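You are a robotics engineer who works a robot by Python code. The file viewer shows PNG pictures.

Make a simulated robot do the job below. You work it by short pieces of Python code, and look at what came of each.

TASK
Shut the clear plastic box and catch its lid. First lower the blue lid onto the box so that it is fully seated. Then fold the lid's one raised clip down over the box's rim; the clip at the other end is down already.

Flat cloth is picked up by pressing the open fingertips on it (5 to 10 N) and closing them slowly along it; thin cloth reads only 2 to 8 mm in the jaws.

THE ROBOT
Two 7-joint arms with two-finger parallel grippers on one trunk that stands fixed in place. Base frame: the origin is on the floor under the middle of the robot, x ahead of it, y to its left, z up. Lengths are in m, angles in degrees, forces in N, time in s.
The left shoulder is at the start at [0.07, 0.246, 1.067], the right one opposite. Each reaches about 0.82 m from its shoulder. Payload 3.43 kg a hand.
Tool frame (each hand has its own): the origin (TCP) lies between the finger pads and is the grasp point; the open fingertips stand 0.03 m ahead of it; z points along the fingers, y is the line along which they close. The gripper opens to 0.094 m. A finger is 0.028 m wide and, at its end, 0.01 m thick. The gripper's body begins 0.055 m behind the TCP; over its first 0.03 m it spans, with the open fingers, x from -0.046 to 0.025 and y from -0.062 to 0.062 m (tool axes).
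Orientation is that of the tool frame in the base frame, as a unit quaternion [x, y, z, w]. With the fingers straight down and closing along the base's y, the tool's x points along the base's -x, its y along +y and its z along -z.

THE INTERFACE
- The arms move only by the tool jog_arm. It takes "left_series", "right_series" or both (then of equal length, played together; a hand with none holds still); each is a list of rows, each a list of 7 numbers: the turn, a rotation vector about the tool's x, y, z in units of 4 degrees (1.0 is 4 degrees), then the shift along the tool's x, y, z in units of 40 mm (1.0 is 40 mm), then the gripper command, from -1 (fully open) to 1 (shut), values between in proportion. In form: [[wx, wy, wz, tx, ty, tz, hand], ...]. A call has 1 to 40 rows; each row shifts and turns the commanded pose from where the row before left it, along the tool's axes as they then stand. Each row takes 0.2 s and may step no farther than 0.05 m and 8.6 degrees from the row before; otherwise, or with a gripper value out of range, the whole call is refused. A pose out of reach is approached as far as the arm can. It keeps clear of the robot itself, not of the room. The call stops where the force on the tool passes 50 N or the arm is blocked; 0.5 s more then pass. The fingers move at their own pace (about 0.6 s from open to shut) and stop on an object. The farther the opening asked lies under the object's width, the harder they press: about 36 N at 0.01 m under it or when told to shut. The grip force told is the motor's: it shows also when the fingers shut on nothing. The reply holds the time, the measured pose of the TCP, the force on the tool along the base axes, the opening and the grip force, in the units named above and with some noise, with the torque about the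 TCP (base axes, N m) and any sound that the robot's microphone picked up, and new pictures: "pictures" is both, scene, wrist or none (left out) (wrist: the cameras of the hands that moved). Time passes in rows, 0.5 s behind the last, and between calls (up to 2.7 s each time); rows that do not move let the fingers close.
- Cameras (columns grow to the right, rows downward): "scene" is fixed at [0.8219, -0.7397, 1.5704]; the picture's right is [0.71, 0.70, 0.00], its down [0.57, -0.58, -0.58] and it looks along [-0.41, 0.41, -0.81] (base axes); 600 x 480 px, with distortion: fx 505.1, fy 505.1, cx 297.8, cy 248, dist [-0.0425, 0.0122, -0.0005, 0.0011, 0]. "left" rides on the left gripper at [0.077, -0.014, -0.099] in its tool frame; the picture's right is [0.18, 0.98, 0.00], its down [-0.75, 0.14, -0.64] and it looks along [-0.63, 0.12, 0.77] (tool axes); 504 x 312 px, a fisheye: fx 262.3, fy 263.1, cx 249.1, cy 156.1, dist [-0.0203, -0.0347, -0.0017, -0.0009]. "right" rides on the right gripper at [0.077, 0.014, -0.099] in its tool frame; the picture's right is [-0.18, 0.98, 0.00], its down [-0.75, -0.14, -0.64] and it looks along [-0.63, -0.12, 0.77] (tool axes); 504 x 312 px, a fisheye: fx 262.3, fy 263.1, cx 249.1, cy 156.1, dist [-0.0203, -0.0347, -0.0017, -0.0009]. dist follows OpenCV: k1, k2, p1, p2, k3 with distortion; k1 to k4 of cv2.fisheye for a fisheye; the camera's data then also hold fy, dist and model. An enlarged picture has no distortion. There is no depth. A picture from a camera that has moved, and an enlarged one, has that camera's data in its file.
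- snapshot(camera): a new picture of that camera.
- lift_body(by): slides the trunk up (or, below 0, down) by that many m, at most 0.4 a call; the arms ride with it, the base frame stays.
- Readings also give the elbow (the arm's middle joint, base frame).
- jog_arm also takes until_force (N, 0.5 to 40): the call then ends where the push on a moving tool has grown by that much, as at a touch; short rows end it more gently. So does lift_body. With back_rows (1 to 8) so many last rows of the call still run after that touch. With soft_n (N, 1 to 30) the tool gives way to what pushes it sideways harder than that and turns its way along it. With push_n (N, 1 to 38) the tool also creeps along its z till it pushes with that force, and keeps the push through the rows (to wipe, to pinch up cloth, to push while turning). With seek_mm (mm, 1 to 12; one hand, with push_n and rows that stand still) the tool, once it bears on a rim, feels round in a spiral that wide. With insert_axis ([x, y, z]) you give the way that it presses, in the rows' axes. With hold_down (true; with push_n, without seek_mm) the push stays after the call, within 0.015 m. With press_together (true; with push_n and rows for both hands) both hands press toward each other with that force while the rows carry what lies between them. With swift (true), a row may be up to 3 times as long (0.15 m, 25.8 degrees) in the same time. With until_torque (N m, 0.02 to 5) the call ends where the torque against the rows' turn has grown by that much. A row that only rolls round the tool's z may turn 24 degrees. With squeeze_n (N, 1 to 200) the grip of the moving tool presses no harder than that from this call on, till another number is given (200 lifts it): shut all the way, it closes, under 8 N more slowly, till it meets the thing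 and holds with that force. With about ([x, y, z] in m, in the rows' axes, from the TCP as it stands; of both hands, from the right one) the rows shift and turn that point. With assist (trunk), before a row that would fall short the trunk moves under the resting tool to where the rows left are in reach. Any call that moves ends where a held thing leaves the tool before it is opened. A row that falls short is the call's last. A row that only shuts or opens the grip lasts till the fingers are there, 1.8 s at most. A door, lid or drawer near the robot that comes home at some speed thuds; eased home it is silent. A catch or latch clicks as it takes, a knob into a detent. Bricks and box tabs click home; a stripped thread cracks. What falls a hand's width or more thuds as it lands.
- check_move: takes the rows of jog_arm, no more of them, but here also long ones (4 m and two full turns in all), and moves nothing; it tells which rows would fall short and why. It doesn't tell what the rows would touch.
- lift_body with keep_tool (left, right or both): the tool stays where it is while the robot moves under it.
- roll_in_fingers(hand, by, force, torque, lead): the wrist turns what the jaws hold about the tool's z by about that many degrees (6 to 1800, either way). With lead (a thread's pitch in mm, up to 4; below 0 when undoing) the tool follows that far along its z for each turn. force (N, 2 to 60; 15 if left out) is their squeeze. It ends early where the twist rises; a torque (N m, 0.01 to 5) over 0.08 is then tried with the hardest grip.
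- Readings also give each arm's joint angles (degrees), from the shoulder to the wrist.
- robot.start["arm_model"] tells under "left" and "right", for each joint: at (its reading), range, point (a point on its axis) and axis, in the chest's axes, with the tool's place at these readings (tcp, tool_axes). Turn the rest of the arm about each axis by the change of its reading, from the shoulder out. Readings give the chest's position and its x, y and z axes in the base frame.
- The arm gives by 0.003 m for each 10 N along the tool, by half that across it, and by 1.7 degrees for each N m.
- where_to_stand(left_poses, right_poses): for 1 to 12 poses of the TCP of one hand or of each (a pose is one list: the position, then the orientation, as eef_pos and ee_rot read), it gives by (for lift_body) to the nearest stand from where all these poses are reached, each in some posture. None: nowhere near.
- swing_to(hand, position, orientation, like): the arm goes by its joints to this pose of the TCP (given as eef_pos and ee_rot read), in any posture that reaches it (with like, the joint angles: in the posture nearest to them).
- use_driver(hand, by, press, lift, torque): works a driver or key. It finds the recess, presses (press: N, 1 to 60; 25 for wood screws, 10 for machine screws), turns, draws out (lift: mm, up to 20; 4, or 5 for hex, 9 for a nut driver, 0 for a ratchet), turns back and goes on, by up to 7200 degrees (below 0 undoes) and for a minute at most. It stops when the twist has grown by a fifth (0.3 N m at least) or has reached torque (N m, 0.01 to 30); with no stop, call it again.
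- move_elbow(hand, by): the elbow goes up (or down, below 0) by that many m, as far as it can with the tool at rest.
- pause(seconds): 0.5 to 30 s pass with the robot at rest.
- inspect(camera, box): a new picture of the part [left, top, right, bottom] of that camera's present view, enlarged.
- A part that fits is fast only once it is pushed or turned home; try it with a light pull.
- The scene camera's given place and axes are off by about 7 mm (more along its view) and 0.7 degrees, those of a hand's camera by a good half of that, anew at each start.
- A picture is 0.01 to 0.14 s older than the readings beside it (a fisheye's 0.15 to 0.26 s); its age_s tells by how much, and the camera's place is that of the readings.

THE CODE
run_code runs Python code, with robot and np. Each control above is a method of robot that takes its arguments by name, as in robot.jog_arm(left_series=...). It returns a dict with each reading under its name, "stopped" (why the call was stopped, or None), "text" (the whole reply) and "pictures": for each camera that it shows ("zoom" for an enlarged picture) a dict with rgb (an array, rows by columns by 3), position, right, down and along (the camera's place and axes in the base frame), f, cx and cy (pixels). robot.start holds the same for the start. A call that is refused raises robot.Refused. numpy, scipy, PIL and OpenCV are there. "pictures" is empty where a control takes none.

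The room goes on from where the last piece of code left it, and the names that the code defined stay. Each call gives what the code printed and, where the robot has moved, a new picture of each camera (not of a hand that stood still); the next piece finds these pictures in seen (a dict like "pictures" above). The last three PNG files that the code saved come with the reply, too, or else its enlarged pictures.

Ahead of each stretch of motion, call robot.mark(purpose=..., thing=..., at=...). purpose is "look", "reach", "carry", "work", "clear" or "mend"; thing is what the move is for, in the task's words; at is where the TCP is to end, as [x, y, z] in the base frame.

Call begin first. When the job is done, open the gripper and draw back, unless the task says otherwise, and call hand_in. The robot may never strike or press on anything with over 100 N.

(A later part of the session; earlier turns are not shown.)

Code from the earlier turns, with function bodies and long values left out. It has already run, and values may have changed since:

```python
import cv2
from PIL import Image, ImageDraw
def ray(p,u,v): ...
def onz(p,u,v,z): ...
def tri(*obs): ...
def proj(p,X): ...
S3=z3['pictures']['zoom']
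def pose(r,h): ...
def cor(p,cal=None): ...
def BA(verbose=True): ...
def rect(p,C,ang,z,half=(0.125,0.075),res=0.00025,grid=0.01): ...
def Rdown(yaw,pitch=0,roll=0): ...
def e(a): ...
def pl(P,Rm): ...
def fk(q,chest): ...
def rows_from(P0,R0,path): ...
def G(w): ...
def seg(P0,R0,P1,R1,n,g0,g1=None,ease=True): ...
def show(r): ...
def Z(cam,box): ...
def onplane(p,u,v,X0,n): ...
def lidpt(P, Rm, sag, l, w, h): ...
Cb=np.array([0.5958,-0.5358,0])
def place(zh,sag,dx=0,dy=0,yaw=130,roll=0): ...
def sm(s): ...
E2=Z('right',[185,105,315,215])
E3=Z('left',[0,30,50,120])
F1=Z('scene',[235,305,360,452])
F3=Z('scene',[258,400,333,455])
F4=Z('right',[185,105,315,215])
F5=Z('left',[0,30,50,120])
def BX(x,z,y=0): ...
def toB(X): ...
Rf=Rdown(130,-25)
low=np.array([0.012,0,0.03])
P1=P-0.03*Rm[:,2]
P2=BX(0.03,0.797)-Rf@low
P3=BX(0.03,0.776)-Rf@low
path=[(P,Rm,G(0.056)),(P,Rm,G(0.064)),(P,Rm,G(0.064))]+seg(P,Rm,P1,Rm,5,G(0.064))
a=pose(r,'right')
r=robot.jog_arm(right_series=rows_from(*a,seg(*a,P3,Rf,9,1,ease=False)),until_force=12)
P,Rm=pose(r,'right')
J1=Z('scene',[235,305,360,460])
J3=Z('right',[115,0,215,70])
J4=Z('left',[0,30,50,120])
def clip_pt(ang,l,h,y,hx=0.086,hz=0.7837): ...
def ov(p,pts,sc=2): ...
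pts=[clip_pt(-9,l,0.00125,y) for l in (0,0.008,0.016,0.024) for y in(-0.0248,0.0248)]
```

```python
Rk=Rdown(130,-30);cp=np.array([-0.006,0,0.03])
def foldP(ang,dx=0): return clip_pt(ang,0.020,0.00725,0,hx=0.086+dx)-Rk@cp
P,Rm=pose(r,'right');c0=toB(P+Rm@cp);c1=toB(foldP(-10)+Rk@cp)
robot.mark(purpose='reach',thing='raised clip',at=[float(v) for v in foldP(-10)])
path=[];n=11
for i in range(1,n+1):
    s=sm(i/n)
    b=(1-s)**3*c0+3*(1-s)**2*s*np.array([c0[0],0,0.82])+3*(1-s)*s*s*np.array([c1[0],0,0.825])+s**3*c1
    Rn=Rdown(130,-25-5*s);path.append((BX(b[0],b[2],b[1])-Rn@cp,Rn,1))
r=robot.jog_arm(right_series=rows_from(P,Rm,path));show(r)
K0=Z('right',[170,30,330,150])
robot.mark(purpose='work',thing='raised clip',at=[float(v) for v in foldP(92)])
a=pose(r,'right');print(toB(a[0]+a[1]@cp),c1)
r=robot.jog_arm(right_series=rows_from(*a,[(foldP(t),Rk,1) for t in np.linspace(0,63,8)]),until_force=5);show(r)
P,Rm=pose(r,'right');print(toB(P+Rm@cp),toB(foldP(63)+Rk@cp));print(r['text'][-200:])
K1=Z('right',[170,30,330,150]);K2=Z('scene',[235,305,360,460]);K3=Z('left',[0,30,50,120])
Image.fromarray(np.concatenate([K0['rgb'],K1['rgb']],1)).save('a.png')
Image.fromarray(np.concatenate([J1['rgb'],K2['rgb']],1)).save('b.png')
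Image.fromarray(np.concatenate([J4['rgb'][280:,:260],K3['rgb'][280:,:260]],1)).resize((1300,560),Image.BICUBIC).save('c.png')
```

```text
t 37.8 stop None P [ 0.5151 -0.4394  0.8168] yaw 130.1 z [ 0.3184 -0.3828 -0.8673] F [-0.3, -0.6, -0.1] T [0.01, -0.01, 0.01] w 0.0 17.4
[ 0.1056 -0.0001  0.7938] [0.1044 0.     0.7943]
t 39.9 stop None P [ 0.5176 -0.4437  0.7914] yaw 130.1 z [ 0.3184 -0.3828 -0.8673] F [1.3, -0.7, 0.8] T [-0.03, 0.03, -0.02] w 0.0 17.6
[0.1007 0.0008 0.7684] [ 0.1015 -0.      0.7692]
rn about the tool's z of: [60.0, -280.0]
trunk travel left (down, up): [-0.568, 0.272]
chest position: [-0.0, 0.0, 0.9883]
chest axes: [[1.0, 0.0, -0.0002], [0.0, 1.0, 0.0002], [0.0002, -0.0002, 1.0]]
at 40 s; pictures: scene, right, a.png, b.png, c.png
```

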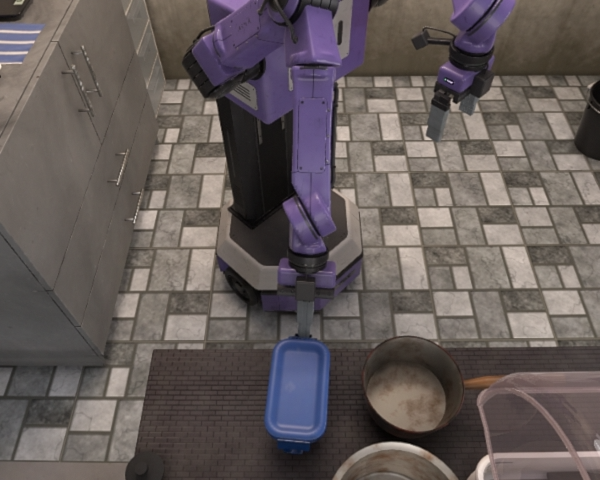

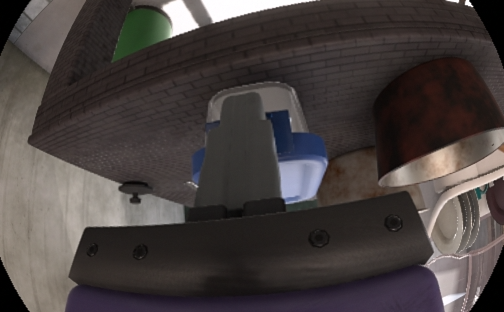

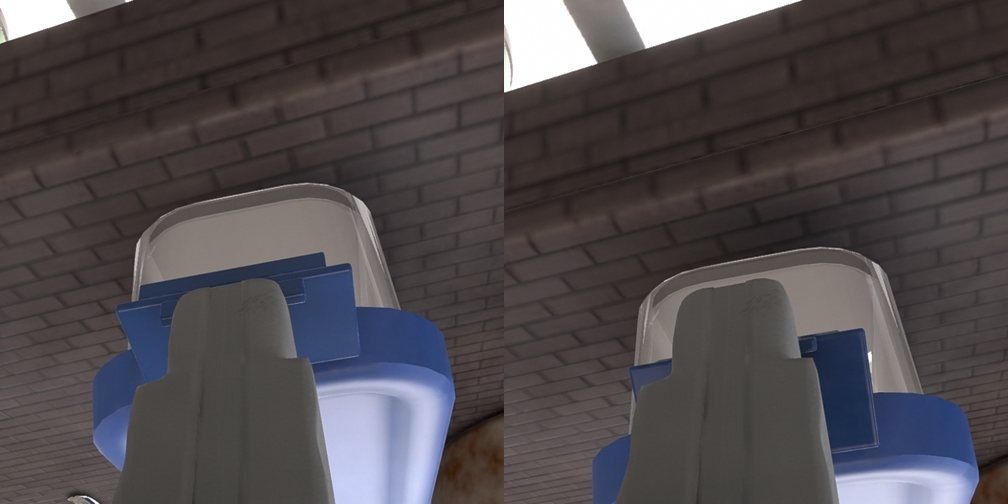

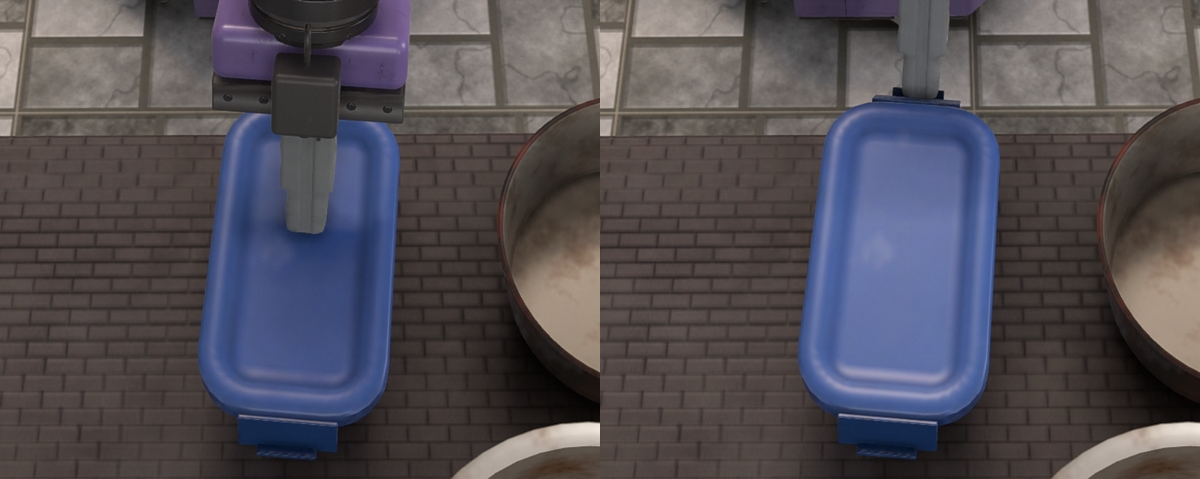

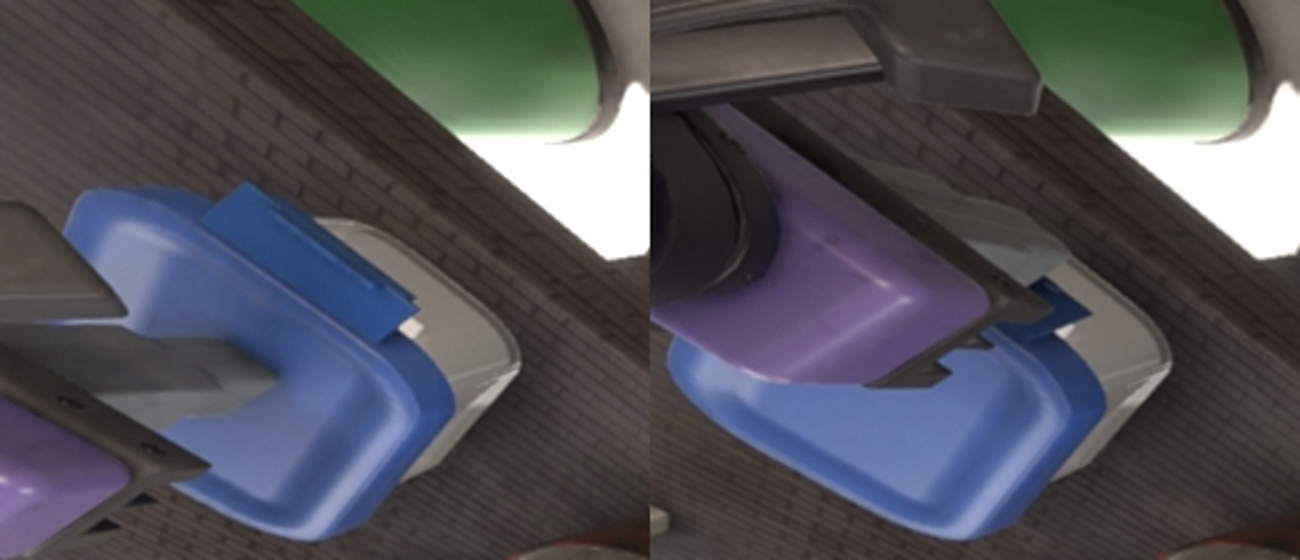

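```python
a=pose(r,'right')
r=robot.jog_arm(right_series=rows_from(*a,[(foldP(t),Rk,1) for t in np.linspace(70,97,6)]),until_force=7);show(r)
P,Rm=pose(r,'right');print(toB(P+Rm@cp),toB(foldP(97)+Rk@cp));print(r['text'][-300:])
M1=Z('right',[170,50,330,170]);M2=Z('scene',[235,305,360,460]);M3=Z('left',[0,30,50,120])
pts=[clip_pt(t,l,0.00125,y) for t in (60,75,90) for l in (0,0.024) for y in(-0.0248,0.0248)]
Image.fromarray(ov(M1,pts)).save('a.png')
Image.fromarray(np.concatenate([K2['rgb'],M2['rgb']],1)).save('b.png')
Image.fromarray(np.concatenate([K3['rgb'][280:,:260],M3['rgb'][280:,:260]],1)).resize((1300,560),Image.BICUBIC).save('c.png')
```

```text
t 41.5 stop None P [ 0.5246 -0.45    0.7867] yaw 129.9 z [ 0.3237 -0.3836 -0.8649] F [-0.8, -0.3, 0.0] T [-0.01, 0.0, -0.02] w 0.0 17.6
[ 0.0912 -0.0006  0.7638] [0.0908 0.     0.763 ]
08.3, 38.0, -14.3, 11.1]
right_elbow: [0.2862, -0.2103, 1.1828]
right joints allow a turn about the tool's z of: [80.0, -280.0]
trunk travel left (down, up): [-0.568, 0.272]
chest position: [-0.0, 0.0, 0.9883]
chest axes: [[1.0, 0.0, -0.0002], [0.0, 1.0, 0.0002], [0.0002, -0.0002, 1.0]]
heard: click
at 42 s; pictures: scene, right, a.png, b.png, c.png
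```

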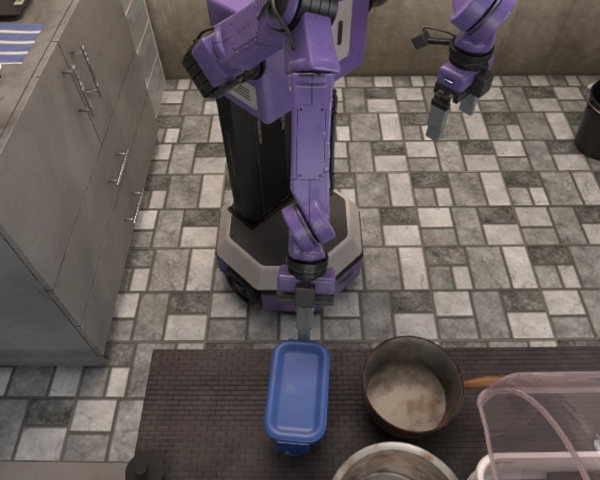

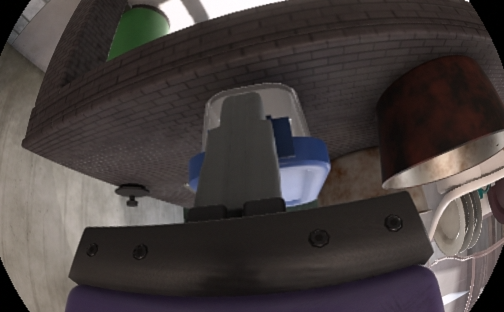

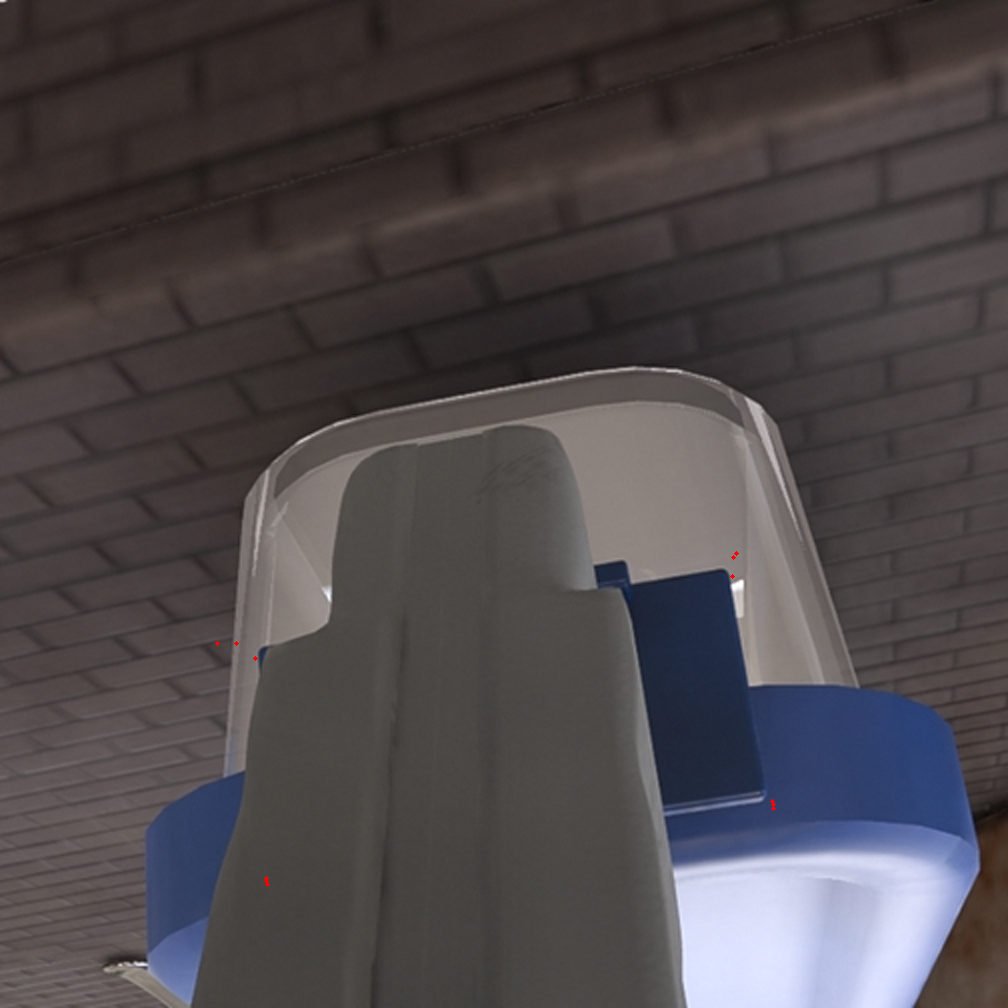

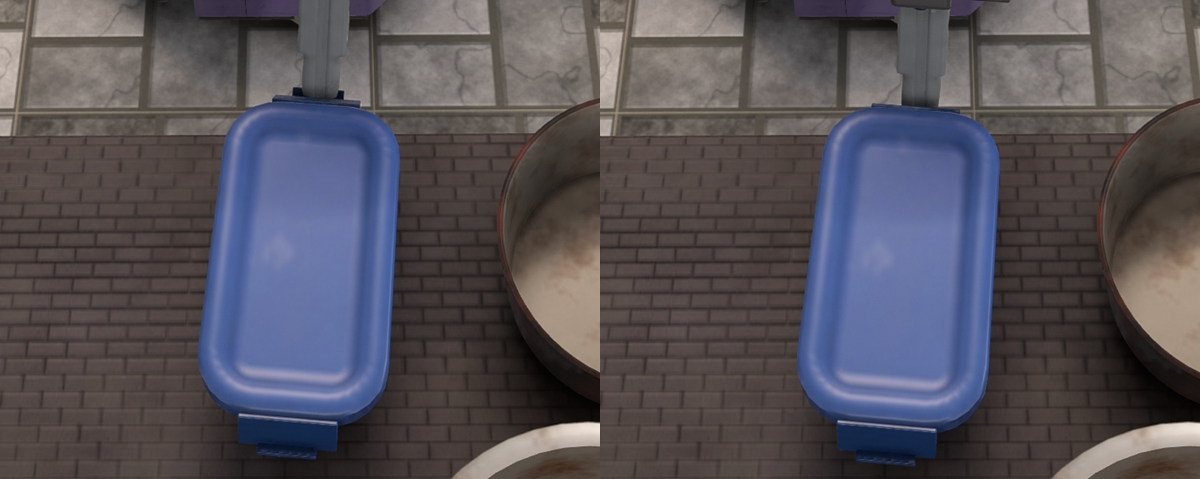

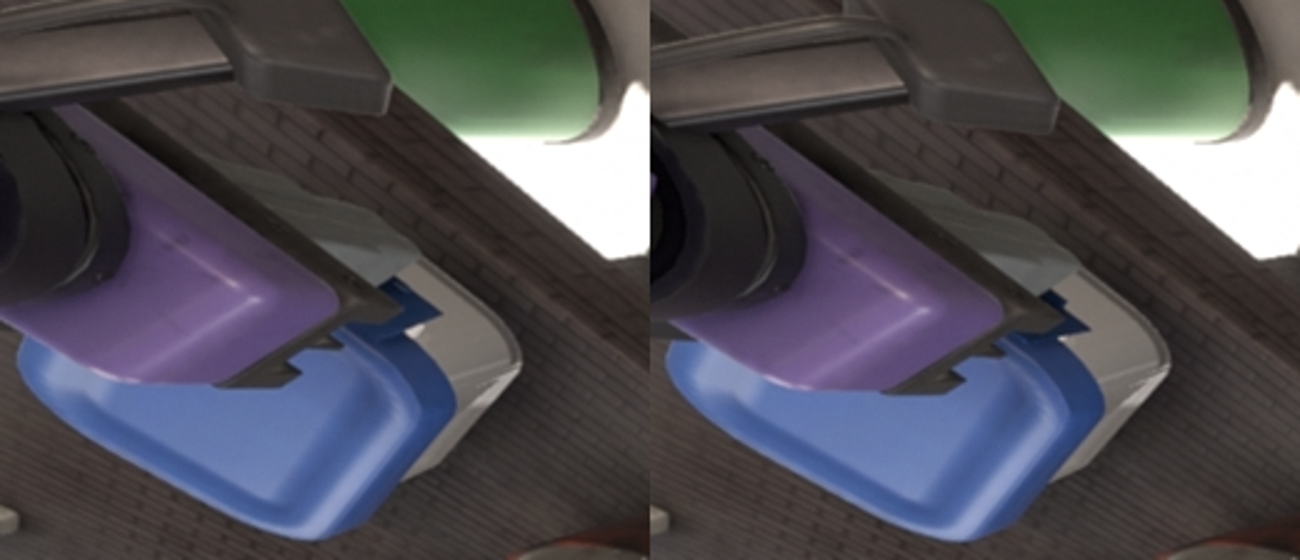

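```python
P,Rm=pose(r,'right');Pe=P+0.085*e(130)+[0,0,0.085]
robot.mark(purpose='clear',thing='clear plastic box',at=[float(v) for v in Pe])
path=[(p,Rn,float(1-2*sm((i-2)/7))) for i,(p,Rn,g) in enumerate(seg(P,Rm,Pe,Rm,11,1))]
r=robot.jog_arm(right_series=rows_from(P,Rm,path));show(r);print(r['text'][-150:])
N1=Z('right',[200,85,300,175]);N2=Z('scene',[235,305,360,460]);N3=Z('left',[0,30,50,120])
pts=[clip_pt(90,l,0.00125,y,hx=0.083) for l in (0,0.024) for y in(-0.0248,0.0248)]
Image.fromarray(ov(N1,pts)).save('a.png')
Image.fromarray(np.concatenate([M2['rgb'],N2['rgb']],1)).save('b.png')
Image.fromarray(ov(N3,pts,4)[1100:,:1040]).save('c.png')
```

```text
t 44.7 stop None P [ 0.4689 -0.3852  0.8719] yaw 130.0 z [ 0.3303 -0.3835 -0.8624] F [0.5, 0.3, 0.4] T [0.02, -0.02, 0.0] w 0.0941 0.1
runk travel left (down, up): [-0.568, 0.272]
chest position: [-0.0001, 0.0002, 0.9879]
chest axes: [[1.0, 0.0, 0.0], [0.0, 1.0, 0.0], [0.0, 0.0, 1.0]]
at 45 s; pictures: scene, right, a.png, b.png, c.png
```

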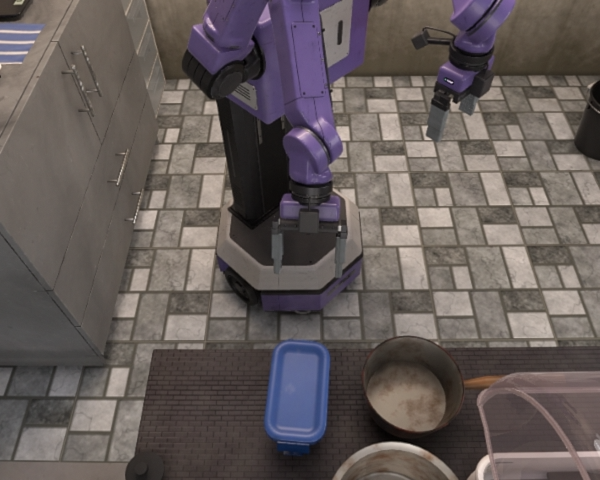

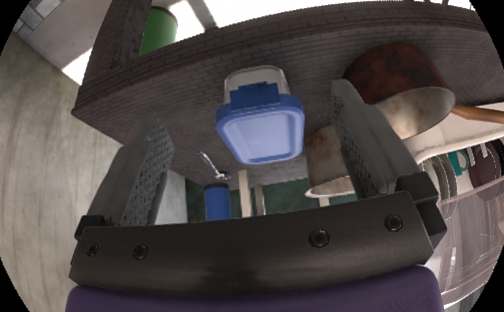

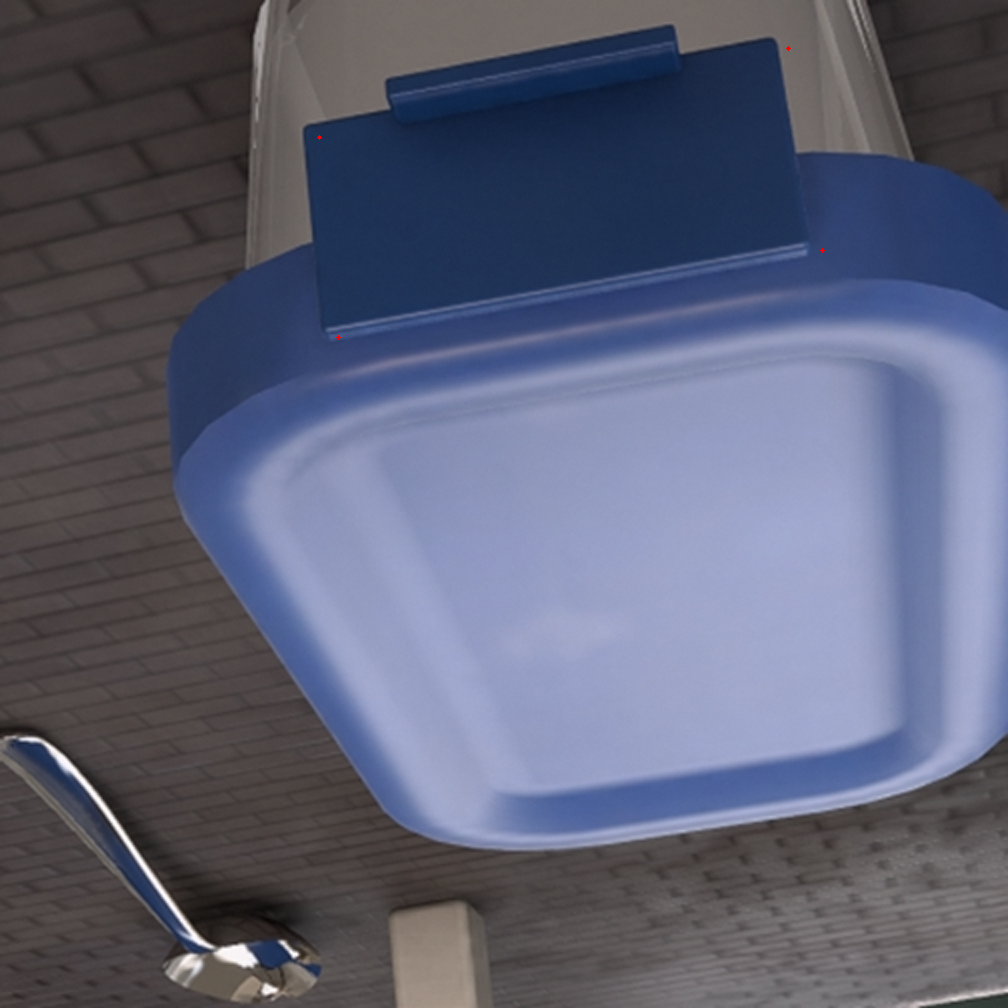

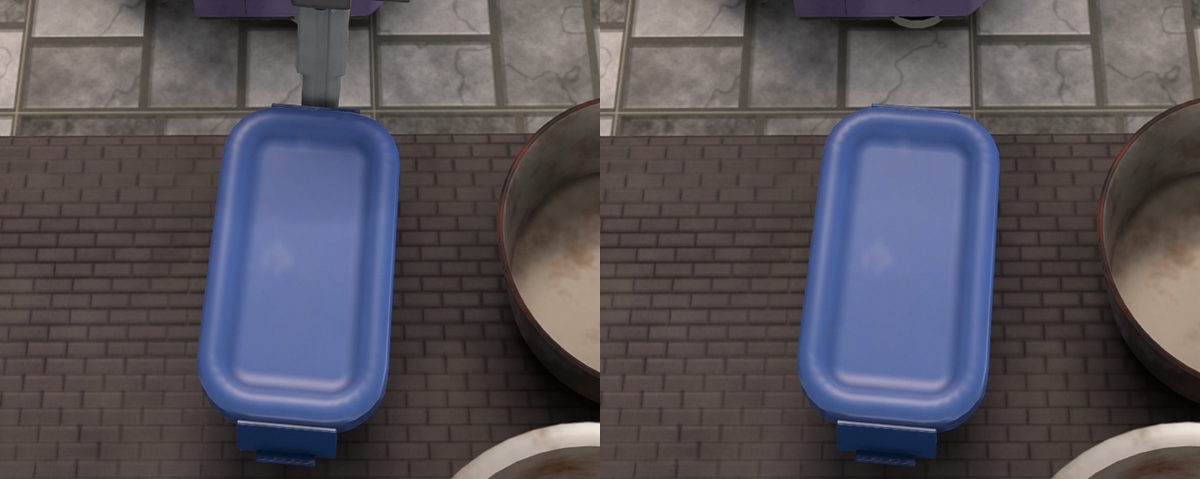

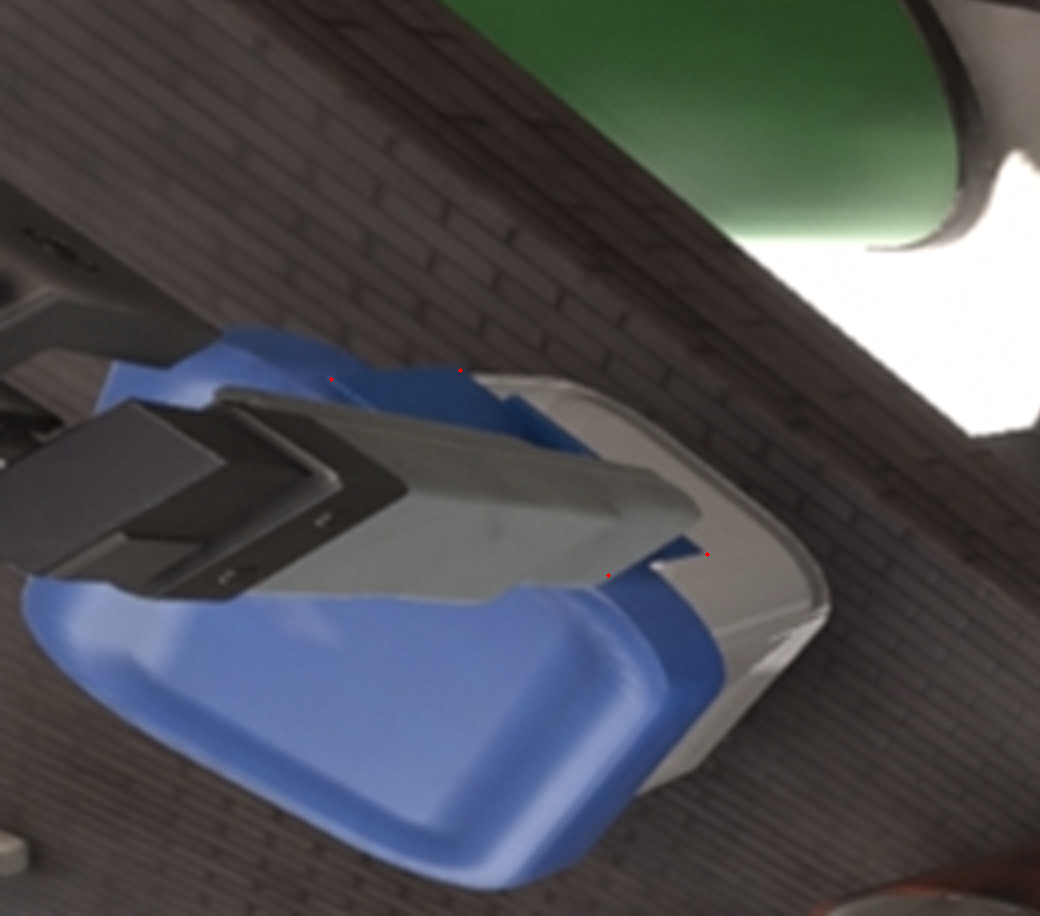

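Request:
hand_in()

```text
Handed in.
```

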